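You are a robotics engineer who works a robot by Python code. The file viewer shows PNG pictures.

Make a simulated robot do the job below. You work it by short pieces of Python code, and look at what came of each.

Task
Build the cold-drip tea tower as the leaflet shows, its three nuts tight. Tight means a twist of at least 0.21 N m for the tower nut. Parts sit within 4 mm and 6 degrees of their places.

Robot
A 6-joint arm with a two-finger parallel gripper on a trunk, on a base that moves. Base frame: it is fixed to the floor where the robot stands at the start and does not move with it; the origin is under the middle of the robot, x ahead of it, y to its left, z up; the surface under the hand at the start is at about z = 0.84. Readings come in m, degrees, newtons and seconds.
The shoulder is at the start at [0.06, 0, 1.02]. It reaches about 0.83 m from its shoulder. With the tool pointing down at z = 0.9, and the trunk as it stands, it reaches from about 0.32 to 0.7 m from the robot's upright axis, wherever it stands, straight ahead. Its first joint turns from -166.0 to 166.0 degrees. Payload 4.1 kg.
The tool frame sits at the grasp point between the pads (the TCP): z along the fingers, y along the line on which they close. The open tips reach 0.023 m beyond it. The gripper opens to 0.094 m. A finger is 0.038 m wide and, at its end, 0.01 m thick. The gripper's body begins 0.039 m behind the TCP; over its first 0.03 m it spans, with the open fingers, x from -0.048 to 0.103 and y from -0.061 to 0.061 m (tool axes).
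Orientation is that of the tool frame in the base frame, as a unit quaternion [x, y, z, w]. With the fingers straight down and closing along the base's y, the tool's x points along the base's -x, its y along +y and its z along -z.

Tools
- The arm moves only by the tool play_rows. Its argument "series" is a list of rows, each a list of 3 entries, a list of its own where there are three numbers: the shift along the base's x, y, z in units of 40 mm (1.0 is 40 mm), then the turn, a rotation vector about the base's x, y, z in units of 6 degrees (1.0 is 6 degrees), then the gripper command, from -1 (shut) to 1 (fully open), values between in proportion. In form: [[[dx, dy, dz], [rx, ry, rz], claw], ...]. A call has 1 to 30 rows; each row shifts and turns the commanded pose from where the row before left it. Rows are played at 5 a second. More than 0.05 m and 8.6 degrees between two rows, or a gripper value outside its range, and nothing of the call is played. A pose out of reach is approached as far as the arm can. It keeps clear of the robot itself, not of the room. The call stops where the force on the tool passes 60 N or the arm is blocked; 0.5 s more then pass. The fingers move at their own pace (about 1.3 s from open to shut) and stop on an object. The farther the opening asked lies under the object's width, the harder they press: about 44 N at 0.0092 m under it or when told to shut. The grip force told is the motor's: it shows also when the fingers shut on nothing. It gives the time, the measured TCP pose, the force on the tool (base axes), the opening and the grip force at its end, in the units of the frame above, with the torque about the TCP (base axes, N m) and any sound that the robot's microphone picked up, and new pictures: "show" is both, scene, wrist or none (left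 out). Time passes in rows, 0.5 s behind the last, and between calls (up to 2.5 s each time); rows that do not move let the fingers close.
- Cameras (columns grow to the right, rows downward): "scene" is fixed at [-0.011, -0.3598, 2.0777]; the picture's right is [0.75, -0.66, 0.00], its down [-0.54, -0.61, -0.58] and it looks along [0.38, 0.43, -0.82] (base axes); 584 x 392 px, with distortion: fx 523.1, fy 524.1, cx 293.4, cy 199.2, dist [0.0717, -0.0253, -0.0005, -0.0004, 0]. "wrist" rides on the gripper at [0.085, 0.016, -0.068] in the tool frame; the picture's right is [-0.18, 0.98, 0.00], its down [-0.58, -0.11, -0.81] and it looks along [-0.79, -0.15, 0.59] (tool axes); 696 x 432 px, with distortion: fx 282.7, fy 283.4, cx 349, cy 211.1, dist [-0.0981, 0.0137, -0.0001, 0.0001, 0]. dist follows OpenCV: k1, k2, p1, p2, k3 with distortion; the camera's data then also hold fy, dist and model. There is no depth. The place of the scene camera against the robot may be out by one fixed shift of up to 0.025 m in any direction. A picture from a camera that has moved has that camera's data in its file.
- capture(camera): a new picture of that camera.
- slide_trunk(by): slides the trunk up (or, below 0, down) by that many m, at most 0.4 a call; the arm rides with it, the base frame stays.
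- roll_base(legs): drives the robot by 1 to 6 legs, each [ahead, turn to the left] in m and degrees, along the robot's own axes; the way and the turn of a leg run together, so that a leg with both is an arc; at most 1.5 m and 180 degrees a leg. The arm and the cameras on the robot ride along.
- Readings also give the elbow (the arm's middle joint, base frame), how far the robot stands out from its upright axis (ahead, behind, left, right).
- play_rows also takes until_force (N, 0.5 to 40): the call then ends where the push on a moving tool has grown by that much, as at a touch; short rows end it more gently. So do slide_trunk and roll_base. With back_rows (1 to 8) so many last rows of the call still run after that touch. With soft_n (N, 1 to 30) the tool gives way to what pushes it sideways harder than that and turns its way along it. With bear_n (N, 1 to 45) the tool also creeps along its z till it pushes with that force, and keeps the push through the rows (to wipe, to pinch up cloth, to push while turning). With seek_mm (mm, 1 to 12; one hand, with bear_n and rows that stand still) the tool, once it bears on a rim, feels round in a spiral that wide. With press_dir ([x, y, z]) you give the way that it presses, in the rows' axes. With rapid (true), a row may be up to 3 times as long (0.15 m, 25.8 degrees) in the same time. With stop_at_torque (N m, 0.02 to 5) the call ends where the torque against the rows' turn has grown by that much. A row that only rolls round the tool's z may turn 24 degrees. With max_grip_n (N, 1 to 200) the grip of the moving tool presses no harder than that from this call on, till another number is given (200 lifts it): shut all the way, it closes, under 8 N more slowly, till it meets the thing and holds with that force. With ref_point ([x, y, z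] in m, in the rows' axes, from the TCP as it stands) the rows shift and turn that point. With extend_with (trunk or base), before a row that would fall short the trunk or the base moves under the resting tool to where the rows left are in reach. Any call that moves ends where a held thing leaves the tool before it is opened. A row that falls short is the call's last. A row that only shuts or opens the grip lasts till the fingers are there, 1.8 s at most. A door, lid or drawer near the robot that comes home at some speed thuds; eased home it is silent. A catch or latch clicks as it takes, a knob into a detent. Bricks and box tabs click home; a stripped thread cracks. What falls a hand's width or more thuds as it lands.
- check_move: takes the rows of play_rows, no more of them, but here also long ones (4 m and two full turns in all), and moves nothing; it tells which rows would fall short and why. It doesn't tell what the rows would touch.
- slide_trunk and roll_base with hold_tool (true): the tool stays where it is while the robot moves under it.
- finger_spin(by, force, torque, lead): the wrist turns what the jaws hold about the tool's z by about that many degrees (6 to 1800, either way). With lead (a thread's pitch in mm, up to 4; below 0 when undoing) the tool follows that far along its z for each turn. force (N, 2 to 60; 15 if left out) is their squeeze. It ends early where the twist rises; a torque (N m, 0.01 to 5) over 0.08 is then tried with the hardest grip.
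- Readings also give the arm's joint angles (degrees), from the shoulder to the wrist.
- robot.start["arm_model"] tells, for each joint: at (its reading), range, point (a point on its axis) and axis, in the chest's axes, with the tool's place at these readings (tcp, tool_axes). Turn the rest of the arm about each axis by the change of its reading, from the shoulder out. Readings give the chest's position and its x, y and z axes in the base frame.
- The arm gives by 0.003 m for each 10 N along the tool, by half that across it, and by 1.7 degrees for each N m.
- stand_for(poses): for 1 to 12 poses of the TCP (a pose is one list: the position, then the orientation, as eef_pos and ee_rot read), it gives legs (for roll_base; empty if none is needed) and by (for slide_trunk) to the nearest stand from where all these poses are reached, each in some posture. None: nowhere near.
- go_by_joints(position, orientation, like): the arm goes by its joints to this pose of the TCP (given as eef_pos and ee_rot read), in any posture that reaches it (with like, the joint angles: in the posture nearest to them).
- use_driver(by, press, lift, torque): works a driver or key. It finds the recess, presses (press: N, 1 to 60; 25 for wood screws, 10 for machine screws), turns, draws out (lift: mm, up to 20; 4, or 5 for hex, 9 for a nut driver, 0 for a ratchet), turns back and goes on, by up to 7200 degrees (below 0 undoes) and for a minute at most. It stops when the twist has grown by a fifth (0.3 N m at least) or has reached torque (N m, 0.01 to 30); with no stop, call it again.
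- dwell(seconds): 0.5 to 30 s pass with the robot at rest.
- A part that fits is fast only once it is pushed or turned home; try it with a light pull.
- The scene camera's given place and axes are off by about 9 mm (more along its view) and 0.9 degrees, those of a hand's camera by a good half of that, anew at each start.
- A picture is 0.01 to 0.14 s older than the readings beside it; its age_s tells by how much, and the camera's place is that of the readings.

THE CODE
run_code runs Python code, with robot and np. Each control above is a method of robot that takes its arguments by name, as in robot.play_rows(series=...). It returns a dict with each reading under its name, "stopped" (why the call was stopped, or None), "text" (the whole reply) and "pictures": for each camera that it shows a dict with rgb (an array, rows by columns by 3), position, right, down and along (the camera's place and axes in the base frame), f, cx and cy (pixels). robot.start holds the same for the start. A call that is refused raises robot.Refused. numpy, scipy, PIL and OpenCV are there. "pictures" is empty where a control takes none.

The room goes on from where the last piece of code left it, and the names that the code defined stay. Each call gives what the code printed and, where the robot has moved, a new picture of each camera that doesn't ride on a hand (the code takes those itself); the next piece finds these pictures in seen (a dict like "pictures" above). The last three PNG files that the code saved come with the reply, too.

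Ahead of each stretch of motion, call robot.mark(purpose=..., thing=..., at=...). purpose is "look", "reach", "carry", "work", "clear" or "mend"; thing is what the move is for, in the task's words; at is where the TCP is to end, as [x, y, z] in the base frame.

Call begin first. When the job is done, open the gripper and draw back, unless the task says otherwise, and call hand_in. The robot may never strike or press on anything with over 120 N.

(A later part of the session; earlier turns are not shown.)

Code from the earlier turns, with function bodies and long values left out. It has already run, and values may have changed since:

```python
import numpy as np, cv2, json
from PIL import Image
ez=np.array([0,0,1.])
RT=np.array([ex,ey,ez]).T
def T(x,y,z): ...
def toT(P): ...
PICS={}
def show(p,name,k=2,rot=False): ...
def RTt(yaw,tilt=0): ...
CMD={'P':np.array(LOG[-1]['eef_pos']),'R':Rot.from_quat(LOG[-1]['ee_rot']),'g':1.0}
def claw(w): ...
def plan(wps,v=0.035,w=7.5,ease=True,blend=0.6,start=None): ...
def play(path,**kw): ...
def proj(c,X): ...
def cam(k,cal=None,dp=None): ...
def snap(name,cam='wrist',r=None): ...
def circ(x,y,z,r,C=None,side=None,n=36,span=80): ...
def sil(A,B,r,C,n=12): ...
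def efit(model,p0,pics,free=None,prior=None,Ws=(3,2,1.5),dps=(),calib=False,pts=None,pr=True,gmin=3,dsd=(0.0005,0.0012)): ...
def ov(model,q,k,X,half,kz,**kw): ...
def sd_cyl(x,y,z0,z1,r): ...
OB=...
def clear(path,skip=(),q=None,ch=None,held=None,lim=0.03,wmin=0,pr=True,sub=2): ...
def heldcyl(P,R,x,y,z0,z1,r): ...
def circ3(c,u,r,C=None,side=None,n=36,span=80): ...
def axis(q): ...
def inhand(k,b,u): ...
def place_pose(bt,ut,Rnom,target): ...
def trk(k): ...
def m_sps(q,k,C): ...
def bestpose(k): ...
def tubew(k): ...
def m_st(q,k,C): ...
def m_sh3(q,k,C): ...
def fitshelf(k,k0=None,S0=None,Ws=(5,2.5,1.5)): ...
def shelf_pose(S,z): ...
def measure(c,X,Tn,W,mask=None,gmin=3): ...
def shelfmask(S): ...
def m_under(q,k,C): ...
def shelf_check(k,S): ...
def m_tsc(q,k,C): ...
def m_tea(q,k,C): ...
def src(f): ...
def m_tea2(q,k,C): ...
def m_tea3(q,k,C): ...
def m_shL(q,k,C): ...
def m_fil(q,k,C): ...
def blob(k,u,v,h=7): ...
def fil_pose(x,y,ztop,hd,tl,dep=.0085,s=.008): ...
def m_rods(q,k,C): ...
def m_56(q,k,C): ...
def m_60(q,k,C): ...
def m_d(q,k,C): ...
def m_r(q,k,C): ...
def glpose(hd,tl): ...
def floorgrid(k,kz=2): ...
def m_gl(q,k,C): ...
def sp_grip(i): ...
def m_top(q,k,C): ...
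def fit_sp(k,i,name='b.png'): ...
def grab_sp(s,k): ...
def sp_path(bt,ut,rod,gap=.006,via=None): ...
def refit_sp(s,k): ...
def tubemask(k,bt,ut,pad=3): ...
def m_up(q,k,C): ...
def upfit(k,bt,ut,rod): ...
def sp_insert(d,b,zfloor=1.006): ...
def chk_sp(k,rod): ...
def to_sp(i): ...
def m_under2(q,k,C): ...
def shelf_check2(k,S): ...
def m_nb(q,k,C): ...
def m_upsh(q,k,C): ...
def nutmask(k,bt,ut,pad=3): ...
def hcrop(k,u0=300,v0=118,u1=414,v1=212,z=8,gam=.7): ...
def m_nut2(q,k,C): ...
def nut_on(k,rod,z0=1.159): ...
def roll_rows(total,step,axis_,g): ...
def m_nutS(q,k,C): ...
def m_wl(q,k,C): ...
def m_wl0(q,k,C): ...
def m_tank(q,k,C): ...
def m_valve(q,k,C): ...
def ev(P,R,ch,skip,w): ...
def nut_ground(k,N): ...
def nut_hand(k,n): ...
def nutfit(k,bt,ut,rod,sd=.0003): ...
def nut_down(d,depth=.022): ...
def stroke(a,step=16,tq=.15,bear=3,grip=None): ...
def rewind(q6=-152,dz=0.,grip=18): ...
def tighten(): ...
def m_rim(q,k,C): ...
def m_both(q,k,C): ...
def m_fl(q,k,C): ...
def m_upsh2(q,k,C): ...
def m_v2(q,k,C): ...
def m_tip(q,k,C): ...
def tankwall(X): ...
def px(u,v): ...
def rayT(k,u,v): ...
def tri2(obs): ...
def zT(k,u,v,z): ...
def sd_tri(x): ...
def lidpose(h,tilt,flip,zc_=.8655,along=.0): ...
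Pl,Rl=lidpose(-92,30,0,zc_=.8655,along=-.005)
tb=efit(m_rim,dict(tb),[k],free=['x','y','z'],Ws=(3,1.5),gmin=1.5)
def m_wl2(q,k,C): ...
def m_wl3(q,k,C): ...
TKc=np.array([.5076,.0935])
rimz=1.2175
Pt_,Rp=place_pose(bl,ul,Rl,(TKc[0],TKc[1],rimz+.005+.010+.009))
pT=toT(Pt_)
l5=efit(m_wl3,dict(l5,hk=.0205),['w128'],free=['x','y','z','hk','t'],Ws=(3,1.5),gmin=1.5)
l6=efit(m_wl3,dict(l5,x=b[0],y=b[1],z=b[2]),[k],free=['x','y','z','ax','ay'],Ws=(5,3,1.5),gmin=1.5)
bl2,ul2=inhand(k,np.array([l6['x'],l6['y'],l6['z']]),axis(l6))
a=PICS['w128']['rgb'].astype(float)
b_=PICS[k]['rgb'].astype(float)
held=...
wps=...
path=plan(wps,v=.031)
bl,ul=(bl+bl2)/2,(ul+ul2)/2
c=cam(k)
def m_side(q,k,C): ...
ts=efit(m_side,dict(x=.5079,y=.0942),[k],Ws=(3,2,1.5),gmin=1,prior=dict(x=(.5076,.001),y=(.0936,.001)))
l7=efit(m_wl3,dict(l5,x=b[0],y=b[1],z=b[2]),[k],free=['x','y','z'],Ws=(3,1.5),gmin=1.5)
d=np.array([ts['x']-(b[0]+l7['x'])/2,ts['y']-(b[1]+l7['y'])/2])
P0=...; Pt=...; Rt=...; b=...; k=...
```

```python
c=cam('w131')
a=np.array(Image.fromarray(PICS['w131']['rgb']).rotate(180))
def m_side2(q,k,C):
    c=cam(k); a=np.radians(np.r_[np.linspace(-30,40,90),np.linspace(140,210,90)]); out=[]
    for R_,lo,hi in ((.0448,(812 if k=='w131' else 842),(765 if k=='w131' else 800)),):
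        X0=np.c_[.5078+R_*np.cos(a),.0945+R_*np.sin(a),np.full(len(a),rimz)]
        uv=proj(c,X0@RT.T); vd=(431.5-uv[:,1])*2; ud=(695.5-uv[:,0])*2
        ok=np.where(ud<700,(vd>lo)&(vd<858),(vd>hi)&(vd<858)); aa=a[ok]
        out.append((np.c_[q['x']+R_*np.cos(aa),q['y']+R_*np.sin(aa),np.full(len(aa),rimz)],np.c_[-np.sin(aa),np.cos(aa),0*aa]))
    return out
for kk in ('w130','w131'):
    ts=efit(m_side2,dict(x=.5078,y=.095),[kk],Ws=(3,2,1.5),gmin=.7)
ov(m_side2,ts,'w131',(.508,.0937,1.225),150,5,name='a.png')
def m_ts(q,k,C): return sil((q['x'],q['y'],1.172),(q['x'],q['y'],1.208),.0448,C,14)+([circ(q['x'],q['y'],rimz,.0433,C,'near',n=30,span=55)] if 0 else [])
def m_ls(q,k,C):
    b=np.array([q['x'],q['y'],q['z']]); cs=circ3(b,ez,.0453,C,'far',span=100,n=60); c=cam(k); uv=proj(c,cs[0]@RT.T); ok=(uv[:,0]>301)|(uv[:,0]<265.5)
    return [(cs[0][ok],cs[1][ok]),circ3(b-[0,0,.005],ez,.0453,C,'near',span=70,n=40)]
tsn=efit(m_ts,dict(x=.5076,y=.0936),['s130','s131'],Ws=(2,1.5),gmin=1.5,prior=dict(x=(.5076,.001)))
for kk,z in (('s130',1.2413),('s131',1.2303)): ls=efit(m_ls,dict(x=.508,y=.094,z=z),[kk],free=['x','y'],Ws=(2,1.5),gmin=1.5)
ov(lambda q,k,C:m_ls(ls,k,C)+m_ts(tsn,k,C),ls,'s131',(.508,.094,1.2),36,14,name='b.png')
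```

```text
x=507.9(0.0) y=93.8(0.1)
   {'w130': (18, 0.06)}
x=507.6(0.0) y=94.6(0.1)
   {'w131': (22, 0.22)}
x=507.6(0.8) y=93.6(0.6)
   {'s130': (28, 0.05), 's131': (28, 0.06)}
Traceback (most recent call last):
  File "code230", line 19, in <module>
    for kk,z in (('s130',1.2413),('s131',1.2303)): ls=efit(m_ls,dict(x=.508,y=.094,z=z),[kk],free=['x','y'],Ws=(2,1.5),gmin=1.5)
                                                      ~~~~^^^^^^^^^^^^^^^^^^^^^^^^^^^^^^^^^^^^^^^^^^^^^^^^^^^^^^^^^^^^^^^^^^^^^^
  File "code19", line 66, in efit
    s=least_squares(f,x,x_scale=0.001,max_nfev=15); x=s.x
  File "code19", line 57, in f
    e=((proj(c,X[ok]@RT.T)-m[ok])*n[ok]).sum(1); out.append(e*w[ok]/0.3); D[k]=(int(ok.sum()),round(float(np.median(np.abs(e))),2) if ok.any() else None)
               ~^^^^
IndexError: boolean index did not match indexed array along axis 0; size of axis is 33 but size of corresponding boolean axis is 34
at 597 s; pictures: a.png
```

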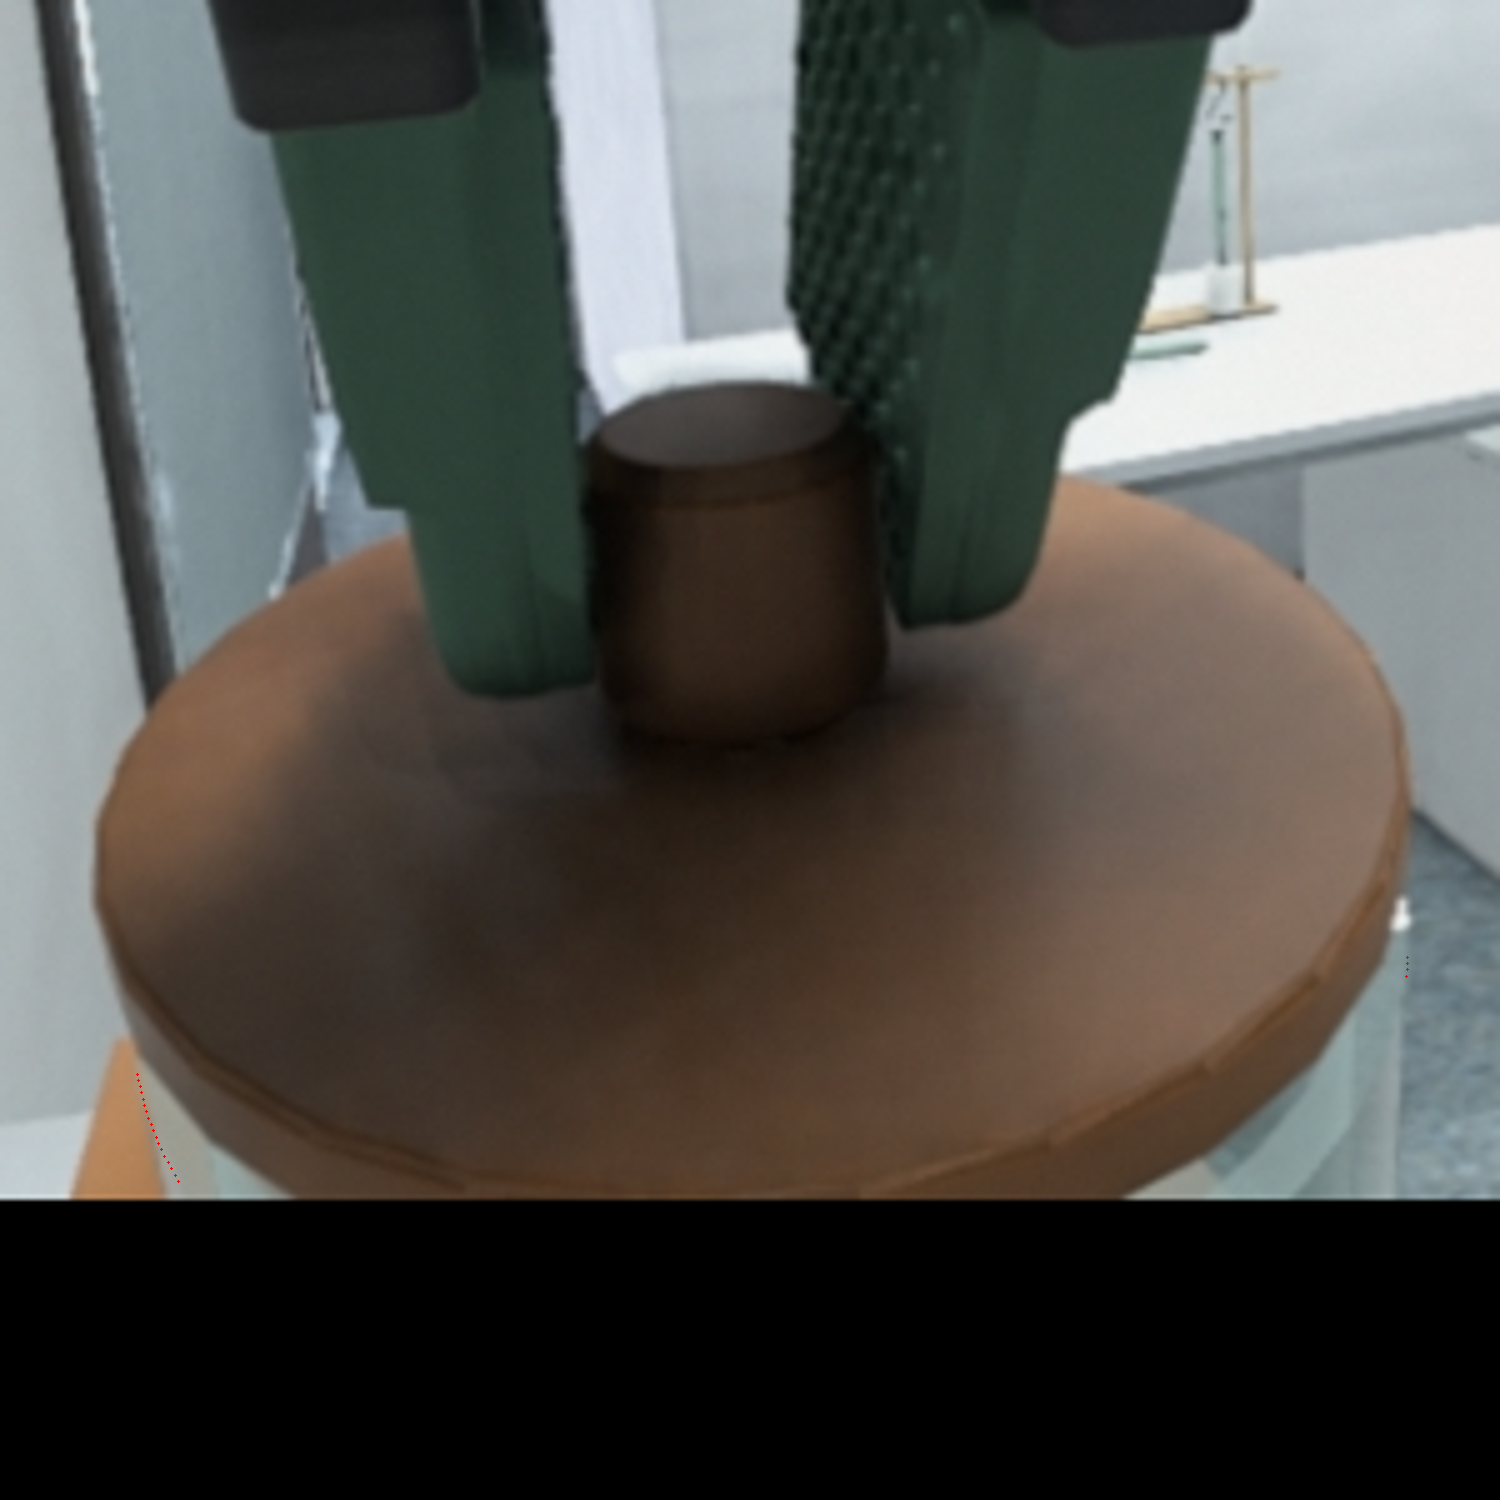

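```python
def m_ls(q,k,C):
    b=np.array([q['x'],q['y'],q['z']]); cs=circ3(b,ez,.0453,C,'far',span=100,n=60); c0=circ3(np.array([.5078,.094,q['z']]),ez,.0453,C,'far',span=100,n=60)
    if len(c0[0])!=len(cs[0]): cs=(c0[0]+b-[.5078,.094,q['z']],c0[1])
    uv=proj(cam(k),c0[0]@RT.T); ok=(uv[:,0]>301)|((uv[:,0]<265.5)&(k=='s130'))
    n0=circ3(np.array([.5078,.094,q['z']-.005]),ez,.0453,C,'near',span=70,n=40); dd=b-[.5078,.094,q['z']]
    return [(c0[0][ok]+dd,c0[1][ok]),(n0[0]+dd,n0[1])]
for kk,z in (('s130',1.2413),('s131',1.2303)): ls=efit(m_ls,dict(x=.508,y=.094,z=z),[kk],free=['x','y'],Ws=(2,1.5),gmin=1.5)
ov(lambda q,k,C:m_ls(ls,k,C)+m_ts(tsn,k,C),ls,'s131',(.508,.094,1.2),36,14,name='b.png')
```

```text
x=507.5(0.2) y=91.9(0.2)
   {'s130': (34, 0.15)}
x=509.0(0.3) y=93.9(0.2)
   {'s131': (25, 0.11)}
at 597 s; pictures: b.png
```

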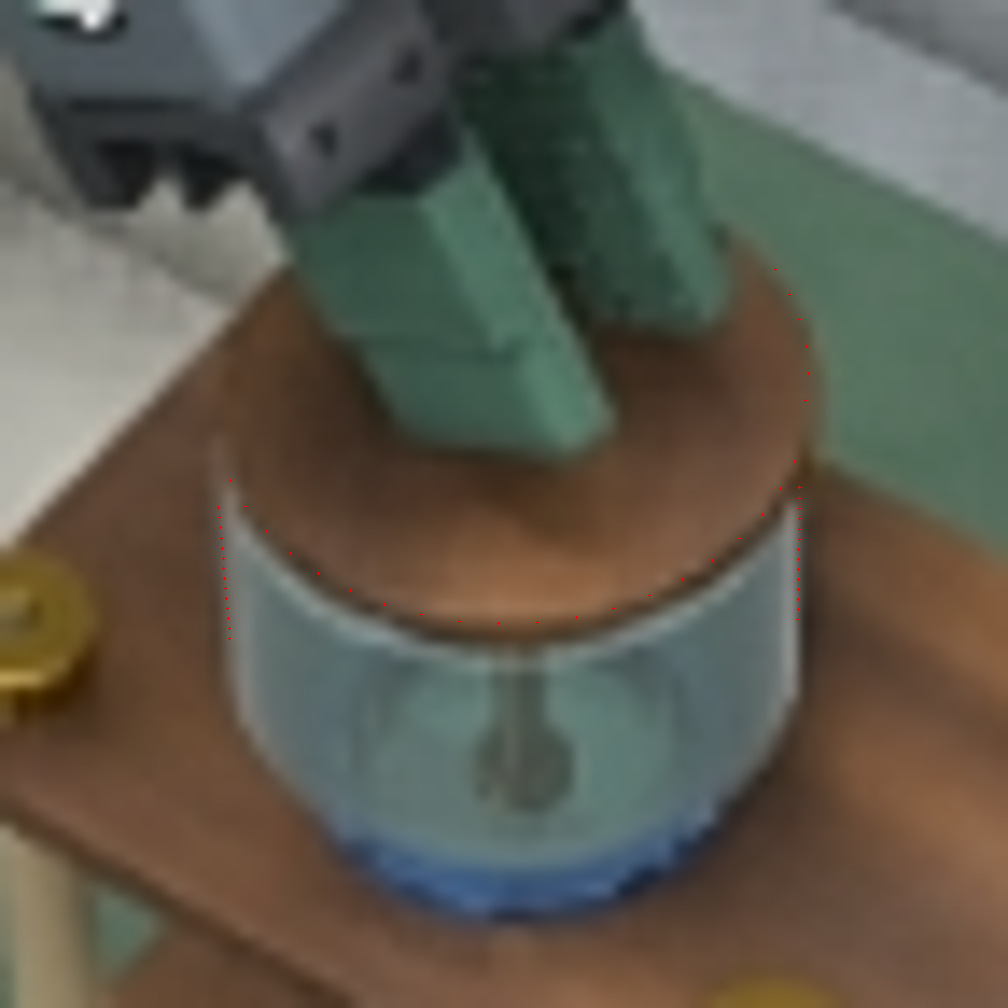

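```python
P0=CMD['P'].copy(); R0=CMD['R']; dd=T(-.0002,.0016,0)
rows=[(P0+dd*.8+[0,0,.0003],R0,-1.),(P0+dd+[0,0,-.0005],R0,-1.)]+[(P0+dd+[0,0,-z],R0,-1.) for z in (.002,.0035,.005,.0065,.008,.0095,.011,.0125)]
r=play(rows,until_force=3); print('moved',toT(np.array(r['eef_pos'])-P0))
k='w132'; snap(k); trk(k); snap('s132','scene')
Pt,Rt=cam(k)['tool']; b=toT(Pt+Rt@bl); print('lid top centre',b)
l8=efit(m_wl3,dict(l5,x=b[0],y=b[1],z=b[2]),[k],free=['x','y','z','ax','ay'],Ws=(5,3,1.5),gmin=1.5)
show(PICS[k],'a.png',2,True); Image.fromarray(PICS['s132']['rgb']).crop((235,105,345,215)).resize((1100,1100),Image.BICUBIC).save('c.png')
```

```text
t 599.3 stop: stopped in row 8: the force on the tool changed by as much as was asked; the commanded pose now lies on the row's line, as far along as the tool got | P [0.5066 0.0928 1.2562] z [-0.0189 -0.4952 -0.8686] x [ 0.0323  0.868  -0.4956] | F [ 0.6 -1.1 -0.3] M [0.01 0.04 0.02] | w 0.0205 g 27.2 | q [27.1, 11.2, 0.0, 91.2, -29.3, 67.3, 74.7]
    {"joints allow a turn about the tool's z of": [90.0, -240.0], 'stopped in row 8': "the force on the tool changed by as much as was asked; the commanded pose now lies on the row's line, as far along as the tool got"}
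    err mm [0. 0. 0.] deg [0. 0. 0.]
moved [-0.0005  0.001  -0.0058]
true-cmd mm [0.6 0.7 0.1] deg [ 0.03  0.05 -0.  ] true [0.5073 0.0936 1.2563]
lid top centre [0.5075 0.0955 1.2244]
x=507.5(0.0) y=95.0(0.1) z=1224.4(0.0) ax=0.3(0.1) ay=1.9(0.2)
   {'w132': (49, 0.17)}
at 599 s; pictures: scene, a.png, c.png
```

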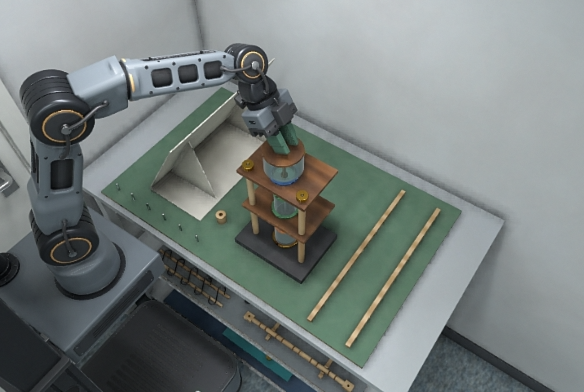

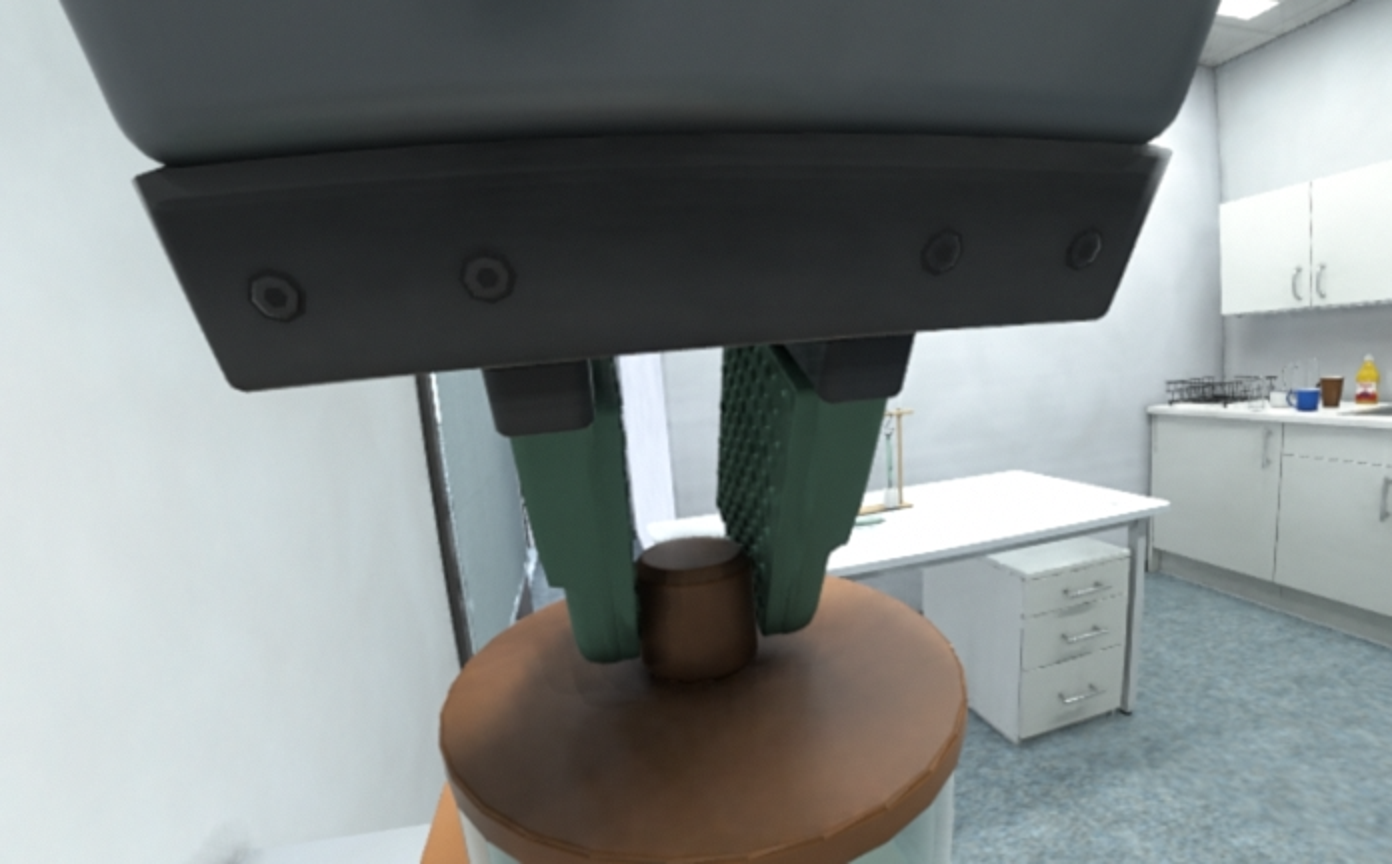

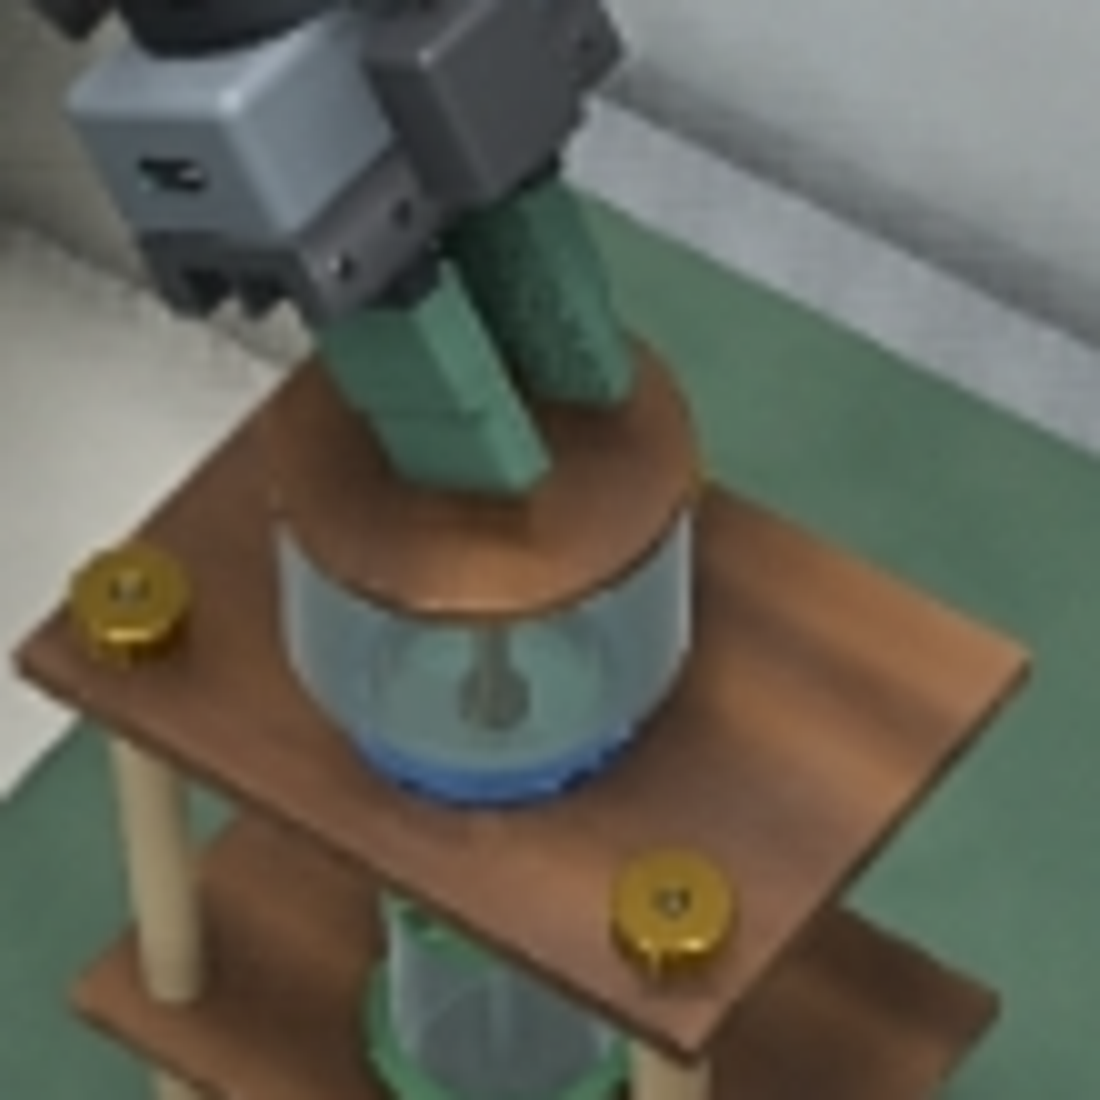

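```python
P0=CMD['P'].copy(); R0=CMD['R']
Pe=T(.44,.25,1.34)
robot.mark(purpose='clear',thing='wooden lid',at=[float(v) for v in Pe])
r=play([(P0,R0,claw(.04))])
k='w133'; snap(k); trk(k)
l9=efit(m_wl3,dict(l8),[k],free=['x','y','z','ax','ay'],Ws=(5,3,1.5),gmin=1.5)
def m_tw(q,k,C): return sil((q['x'],q['y'],1.195),(q['x'],q['y'],1.211),.0448,C,14)
tw=efit(m_tw,dict(x=.5076,y=.0946),[k],Ws=(3,1.5),gmin=1)
ov(lambda q,k,C:m_wl3(l9,k,C)+m_tw(tw,k,C),l9,k,(.508,.094,1.225),150,4,name='a.png')
```

```text
t 600.0 stop: None | P [0.5067 0.0929 1.2562] z [-0.0189 -0.4952 -0.8686] x [ 0.0323  0.868  -0.4956] | F [ 0.2 -0.5  0.3] M [-0.    0.04 -0.03] | w 0.0395 g 0.0 | q [27.1, 11.3, 0.0, 91.2, -29.3, 67.3, 74.7]
    {'mean force': [-0.1, -0.32, 0.22], "joints allow a turn about the tool's z of": [90.0, -240.0]}
    err mm [0.  0.1 0. ] deg [0. 0. 0.]
true-cmd mm [0.6 0.8 0.1] deg [ 0.03  0.05 -0.  ] true [0.5073 0.0936 1.2563]
x=507.5(0.0) y=95.0(0.1) z=1223.9(0.0) ax=0.2(0.1) ay=0.7(0.2)
   {'w133': (50, 0.17)}
x=507.8(0.0) y=93.7(0.1)
   {'w133': (22, 0.17)}
at 600 s; pictures: scene, a.png
```

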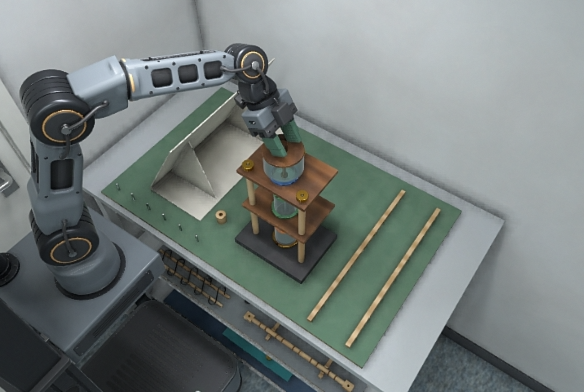

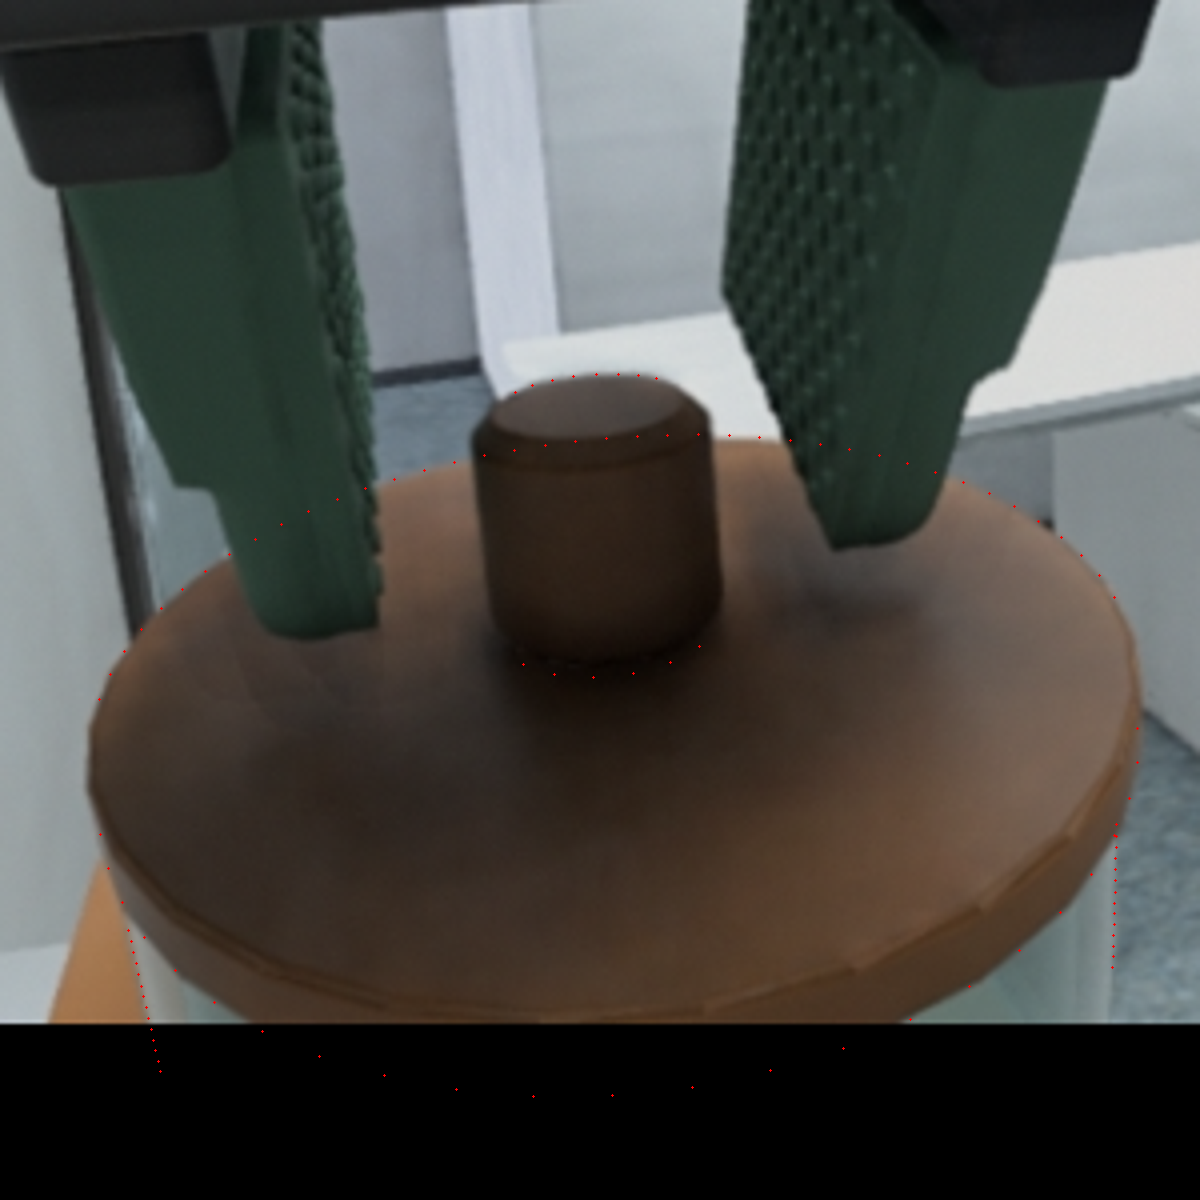

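```python
OB['lid']=sd_cyl(.5076,.0945,1.217,1.224,.0455); OB['knob']=sd_cyl(.5076,.0945,1.22,1.245,.011)
Pe=T(.46,.27,1.30); Re=RTt(-78,17)
robot.mark(purpose='clear',thing='wooden lid',at=[float(v) for v in Pe])
path=[(P0+T(0,.002,.006),R0,claw(.04))]; path+=plan([(P0+T(0,.025,.042),R0,claw(.055)),(Pe,Re,1.)],start=path[0],v=.03)
qs,best=clear(path,lim=.04)
r=play(path)
snap('w134'); snap('s134','scene'); show(PICS['w134'],'a.png',2,True)
Image.fromarray(PICS['s134']['rgb']).crop((190,110,370,300)).resize((1080,1140),Image.BICUBIC).save('b.png')
```

```text
n 9 maxerr 0.0 qmin [ 10.  -8.  89. -29.  68.  71.] qmax [ 27.  11. 103. -16.  79.  74.] maxstep [3. 3. 3. 2. 3. 1.] end [ 10.  -8. 103. -16.  79.  71.]
   clear: knob 8@0 finger, lid 9@0 finger, tank 15@0 finger, tankw 18@0 finger
t 602.4 stop: None | P [0.4601 0.2696 1.2995] z [ 0.0592 -0.2847 -0.9568] x [-0.1956  0.9366 -0.2907] | F [ 0.   0.5 -0.4] M [-0.04  0.03 -0.01] | w 0.0943 g 0.1 | q [9.8, -8.1, 0.0, 103.1, -16.1, 79.2, 71.1]
    {"joints allow a turn about the tool's z of": [100.0, -240.0]}
    err mm [ 0.1 -0.4 -0.5] deg [ 0.09  0.03 -0.21]
at 602 s; pictures: scene, a.png, b.png
```

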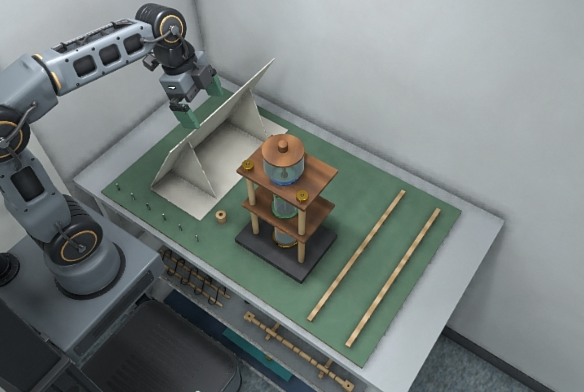

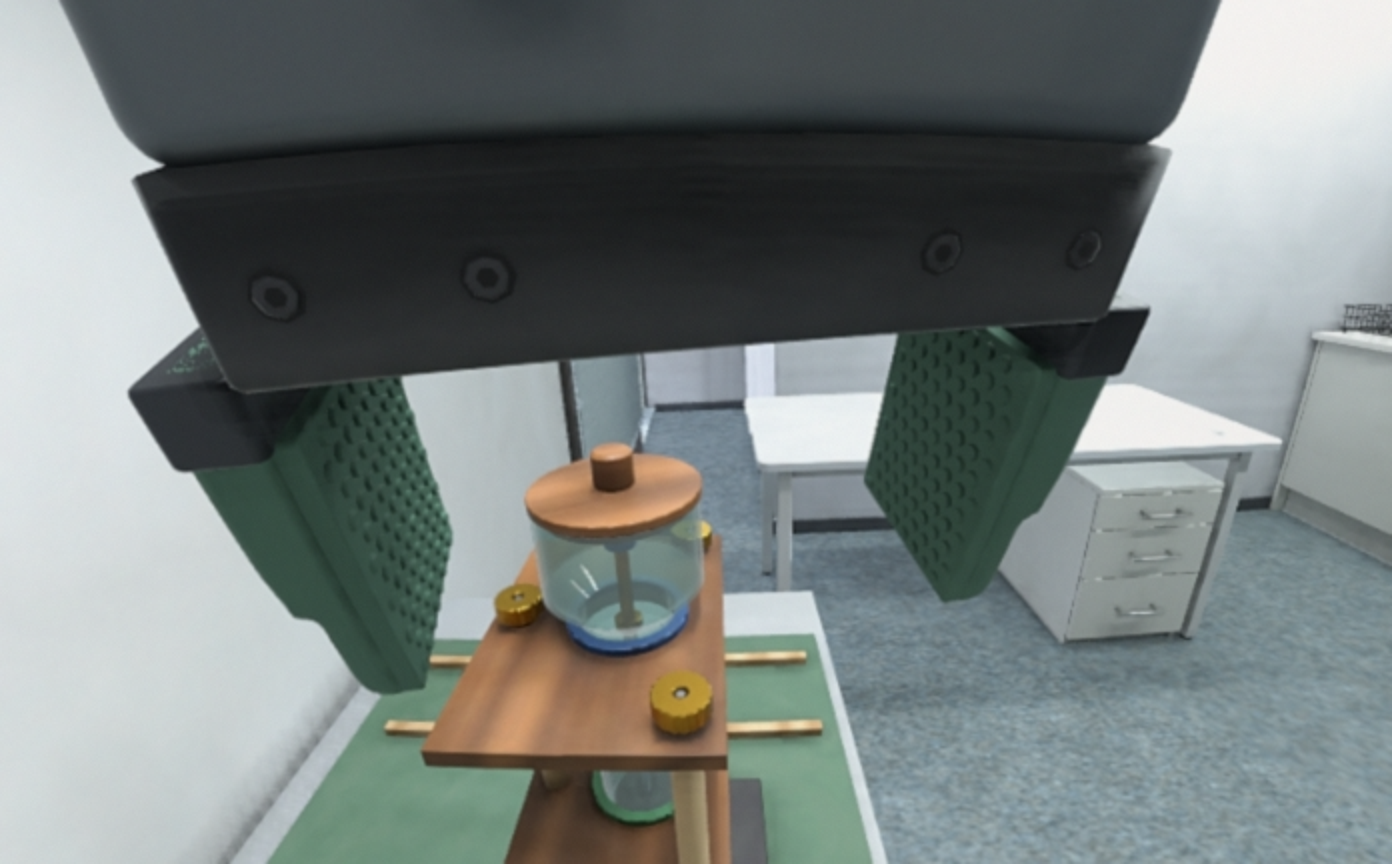

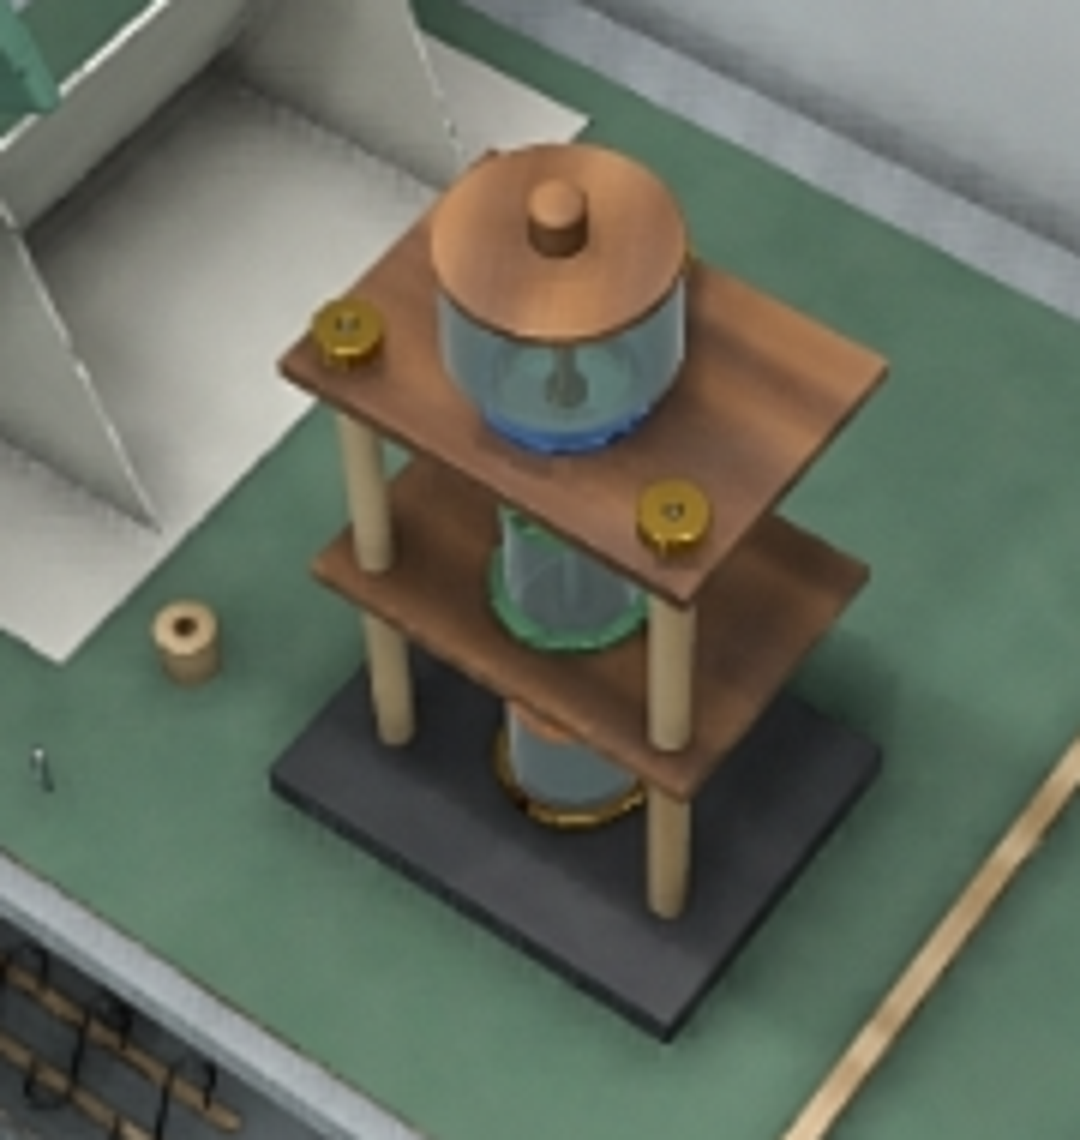

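```python
k='w134'
Image.fromarray(PICS[k]['rgb']).rotate(180).crop((205,205,385,425)).resize((900,1100),Image.BICUBIC).save('a.png')
s0=robot.start['pictures']['scene']['rgb']; Image.fromarray(np.vstack([s0,PICS['s134']['rgb']])).resize((1168,1568),Image.BICUBIC).save('b.png')
# find the stored picture that sees the leaflet's face best
best=[]
for n in PICS:
    if n[0]!='w': continue
    try:
        c=cam(n); C=toT(c['position']); m=np.array([.632,.444,.98]); nrm=np.array([0,.87,.49]); v=C-m
        uv=proj(c,T(*m))[0]
        if v@nrm>0 and (T(*m)-c['position'])@np.array(c['along'])>0 and 0<uv[0]<696 and 0<uv[1]<432: best.append((round(float(v@nrm/np.linalg.norm(v)),2),n))
    except Exception: pass
print(sorted(best)[::-1][:6])
import glob; print(sorted(glob.glob('*.png')))
if best: show(PICS[sorted(best)[-1][1]],'c.png',2,True)
```

```text
[(0.9, 'w5'), (0.88, 'w4'), (0.27, 'w3'), (0.21, 'w29'), (0.21, 'w28'), (0.17, 'w2')]
['a.png', 'b.png', 'c.png', 'leaf.png', 's.png', 'w.png', 'x.png']
at 602 s; pictures: a.png, b.png, c.png
```

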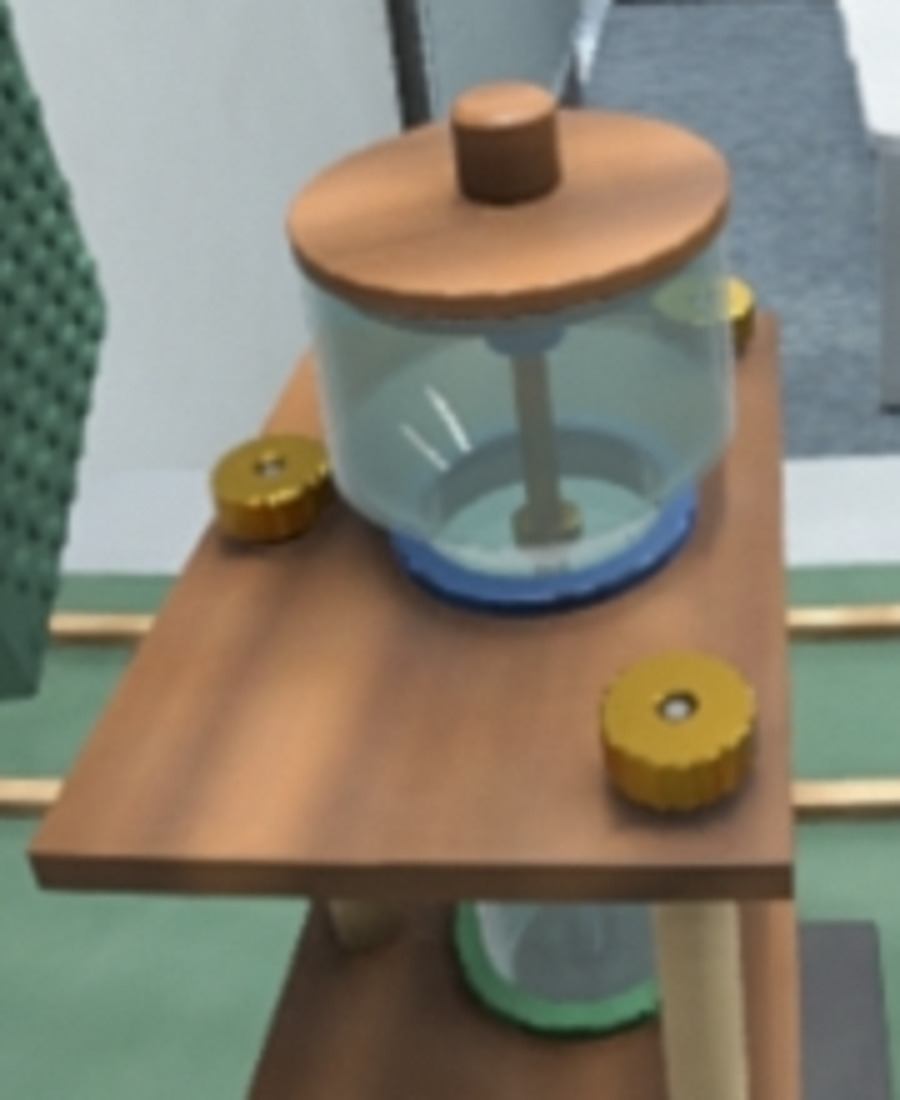

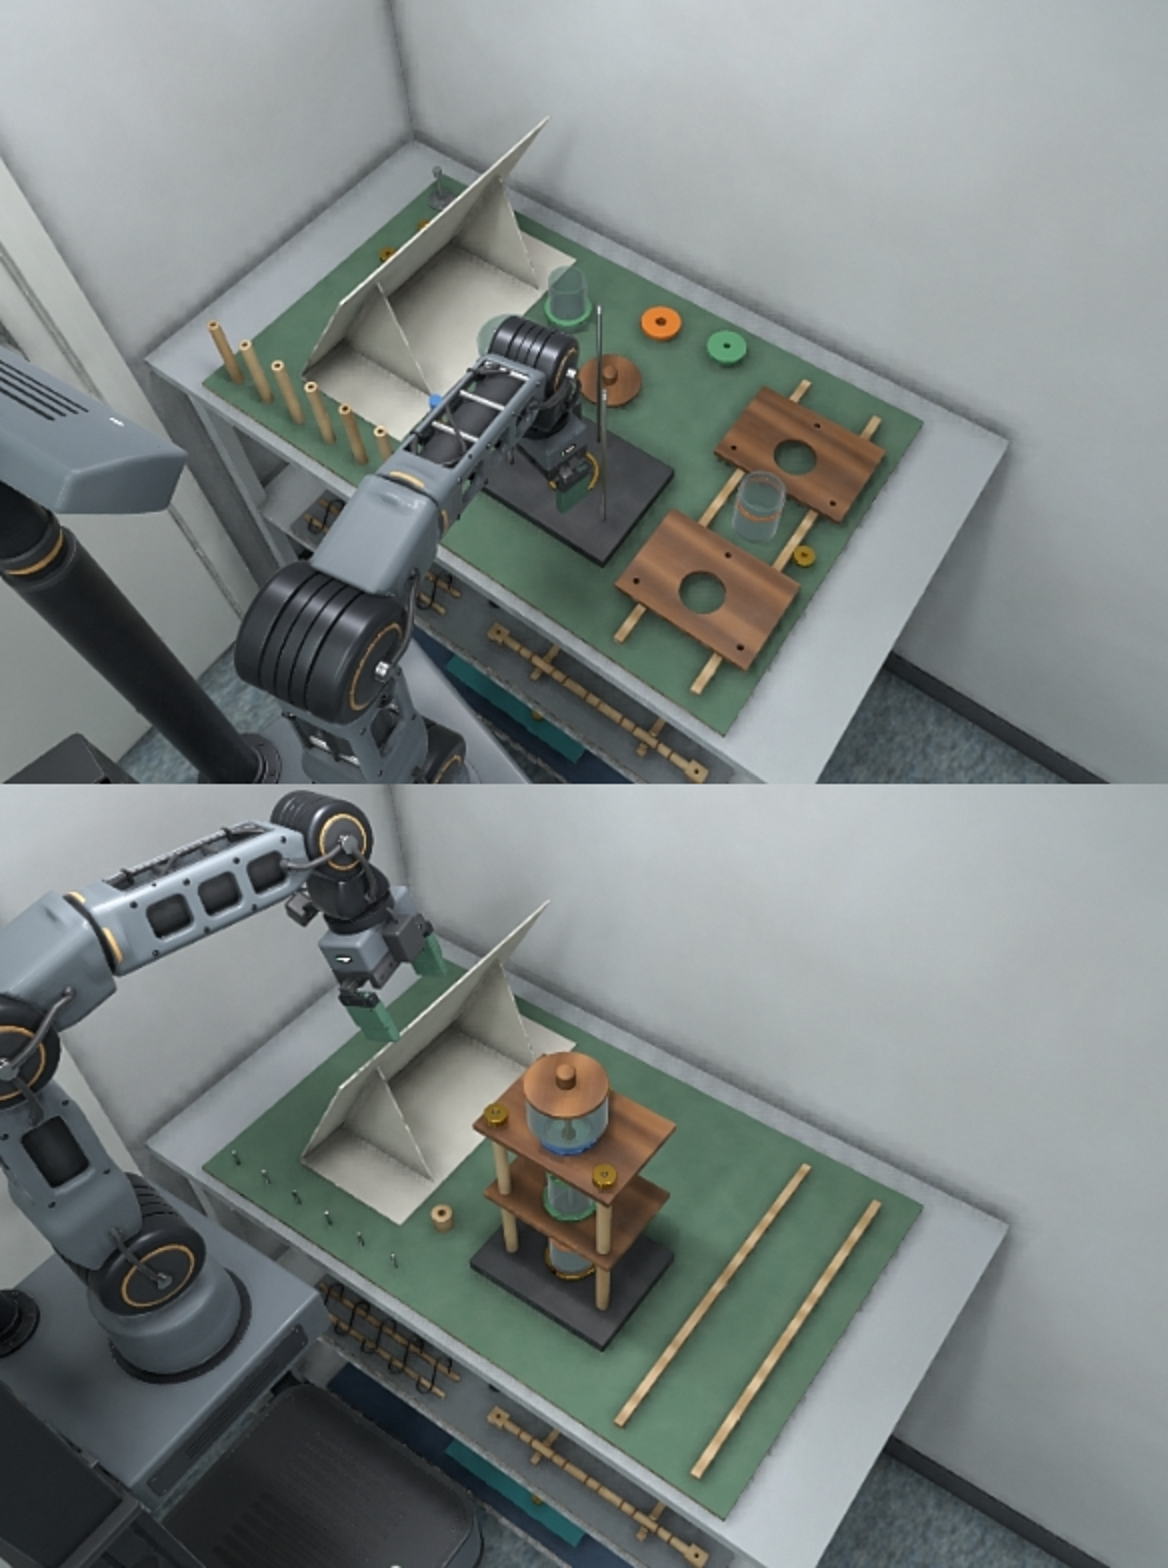

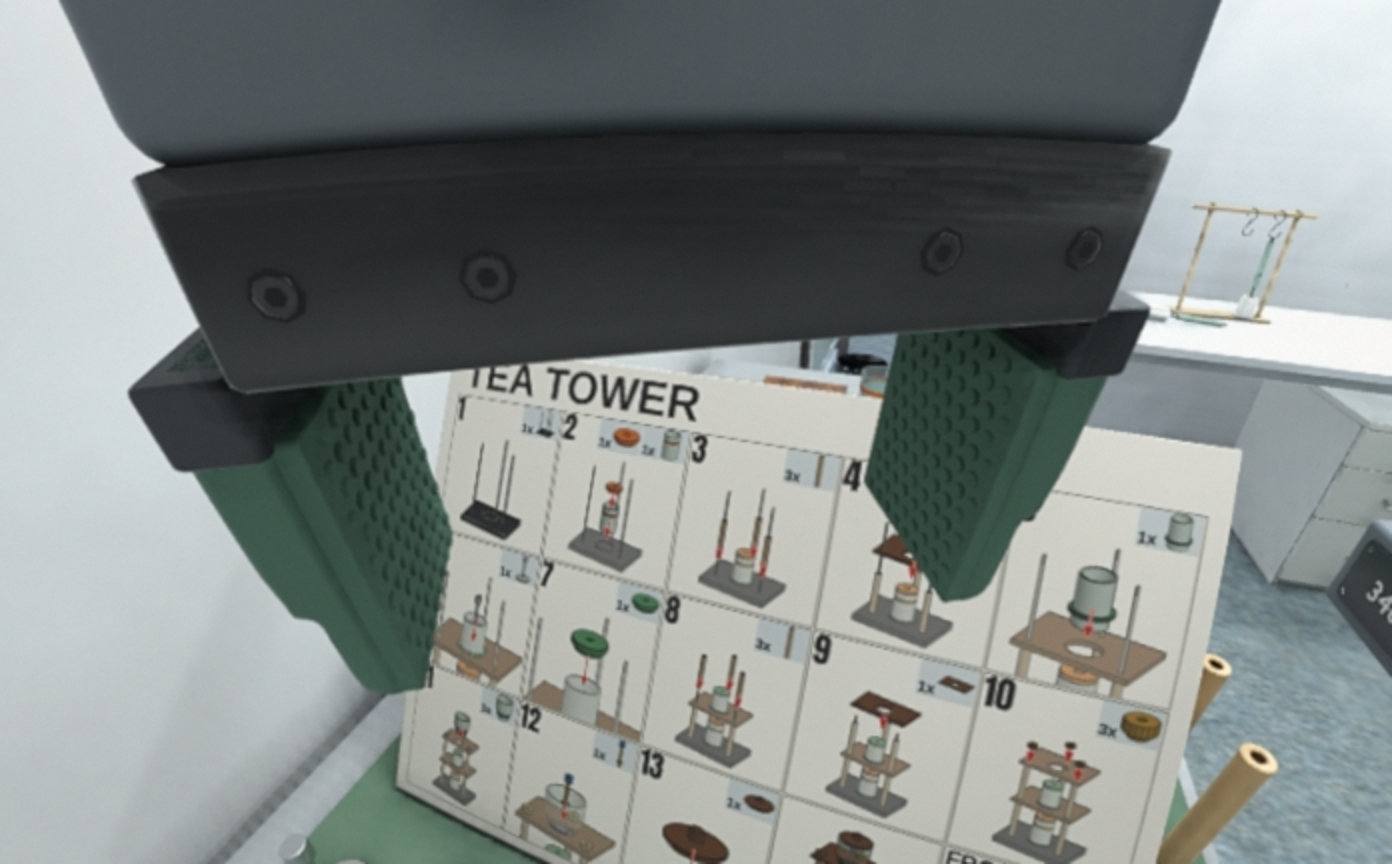

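```python
im=Image.open('leaf.png'); print(im.size); im.thumbnail((1700,1300)); im.save('a.png'); show(PICS['w4'],'b.png',2,True)
```

```text
(1587, 1134)
at 602 s; pictures: a.png, b.png
```

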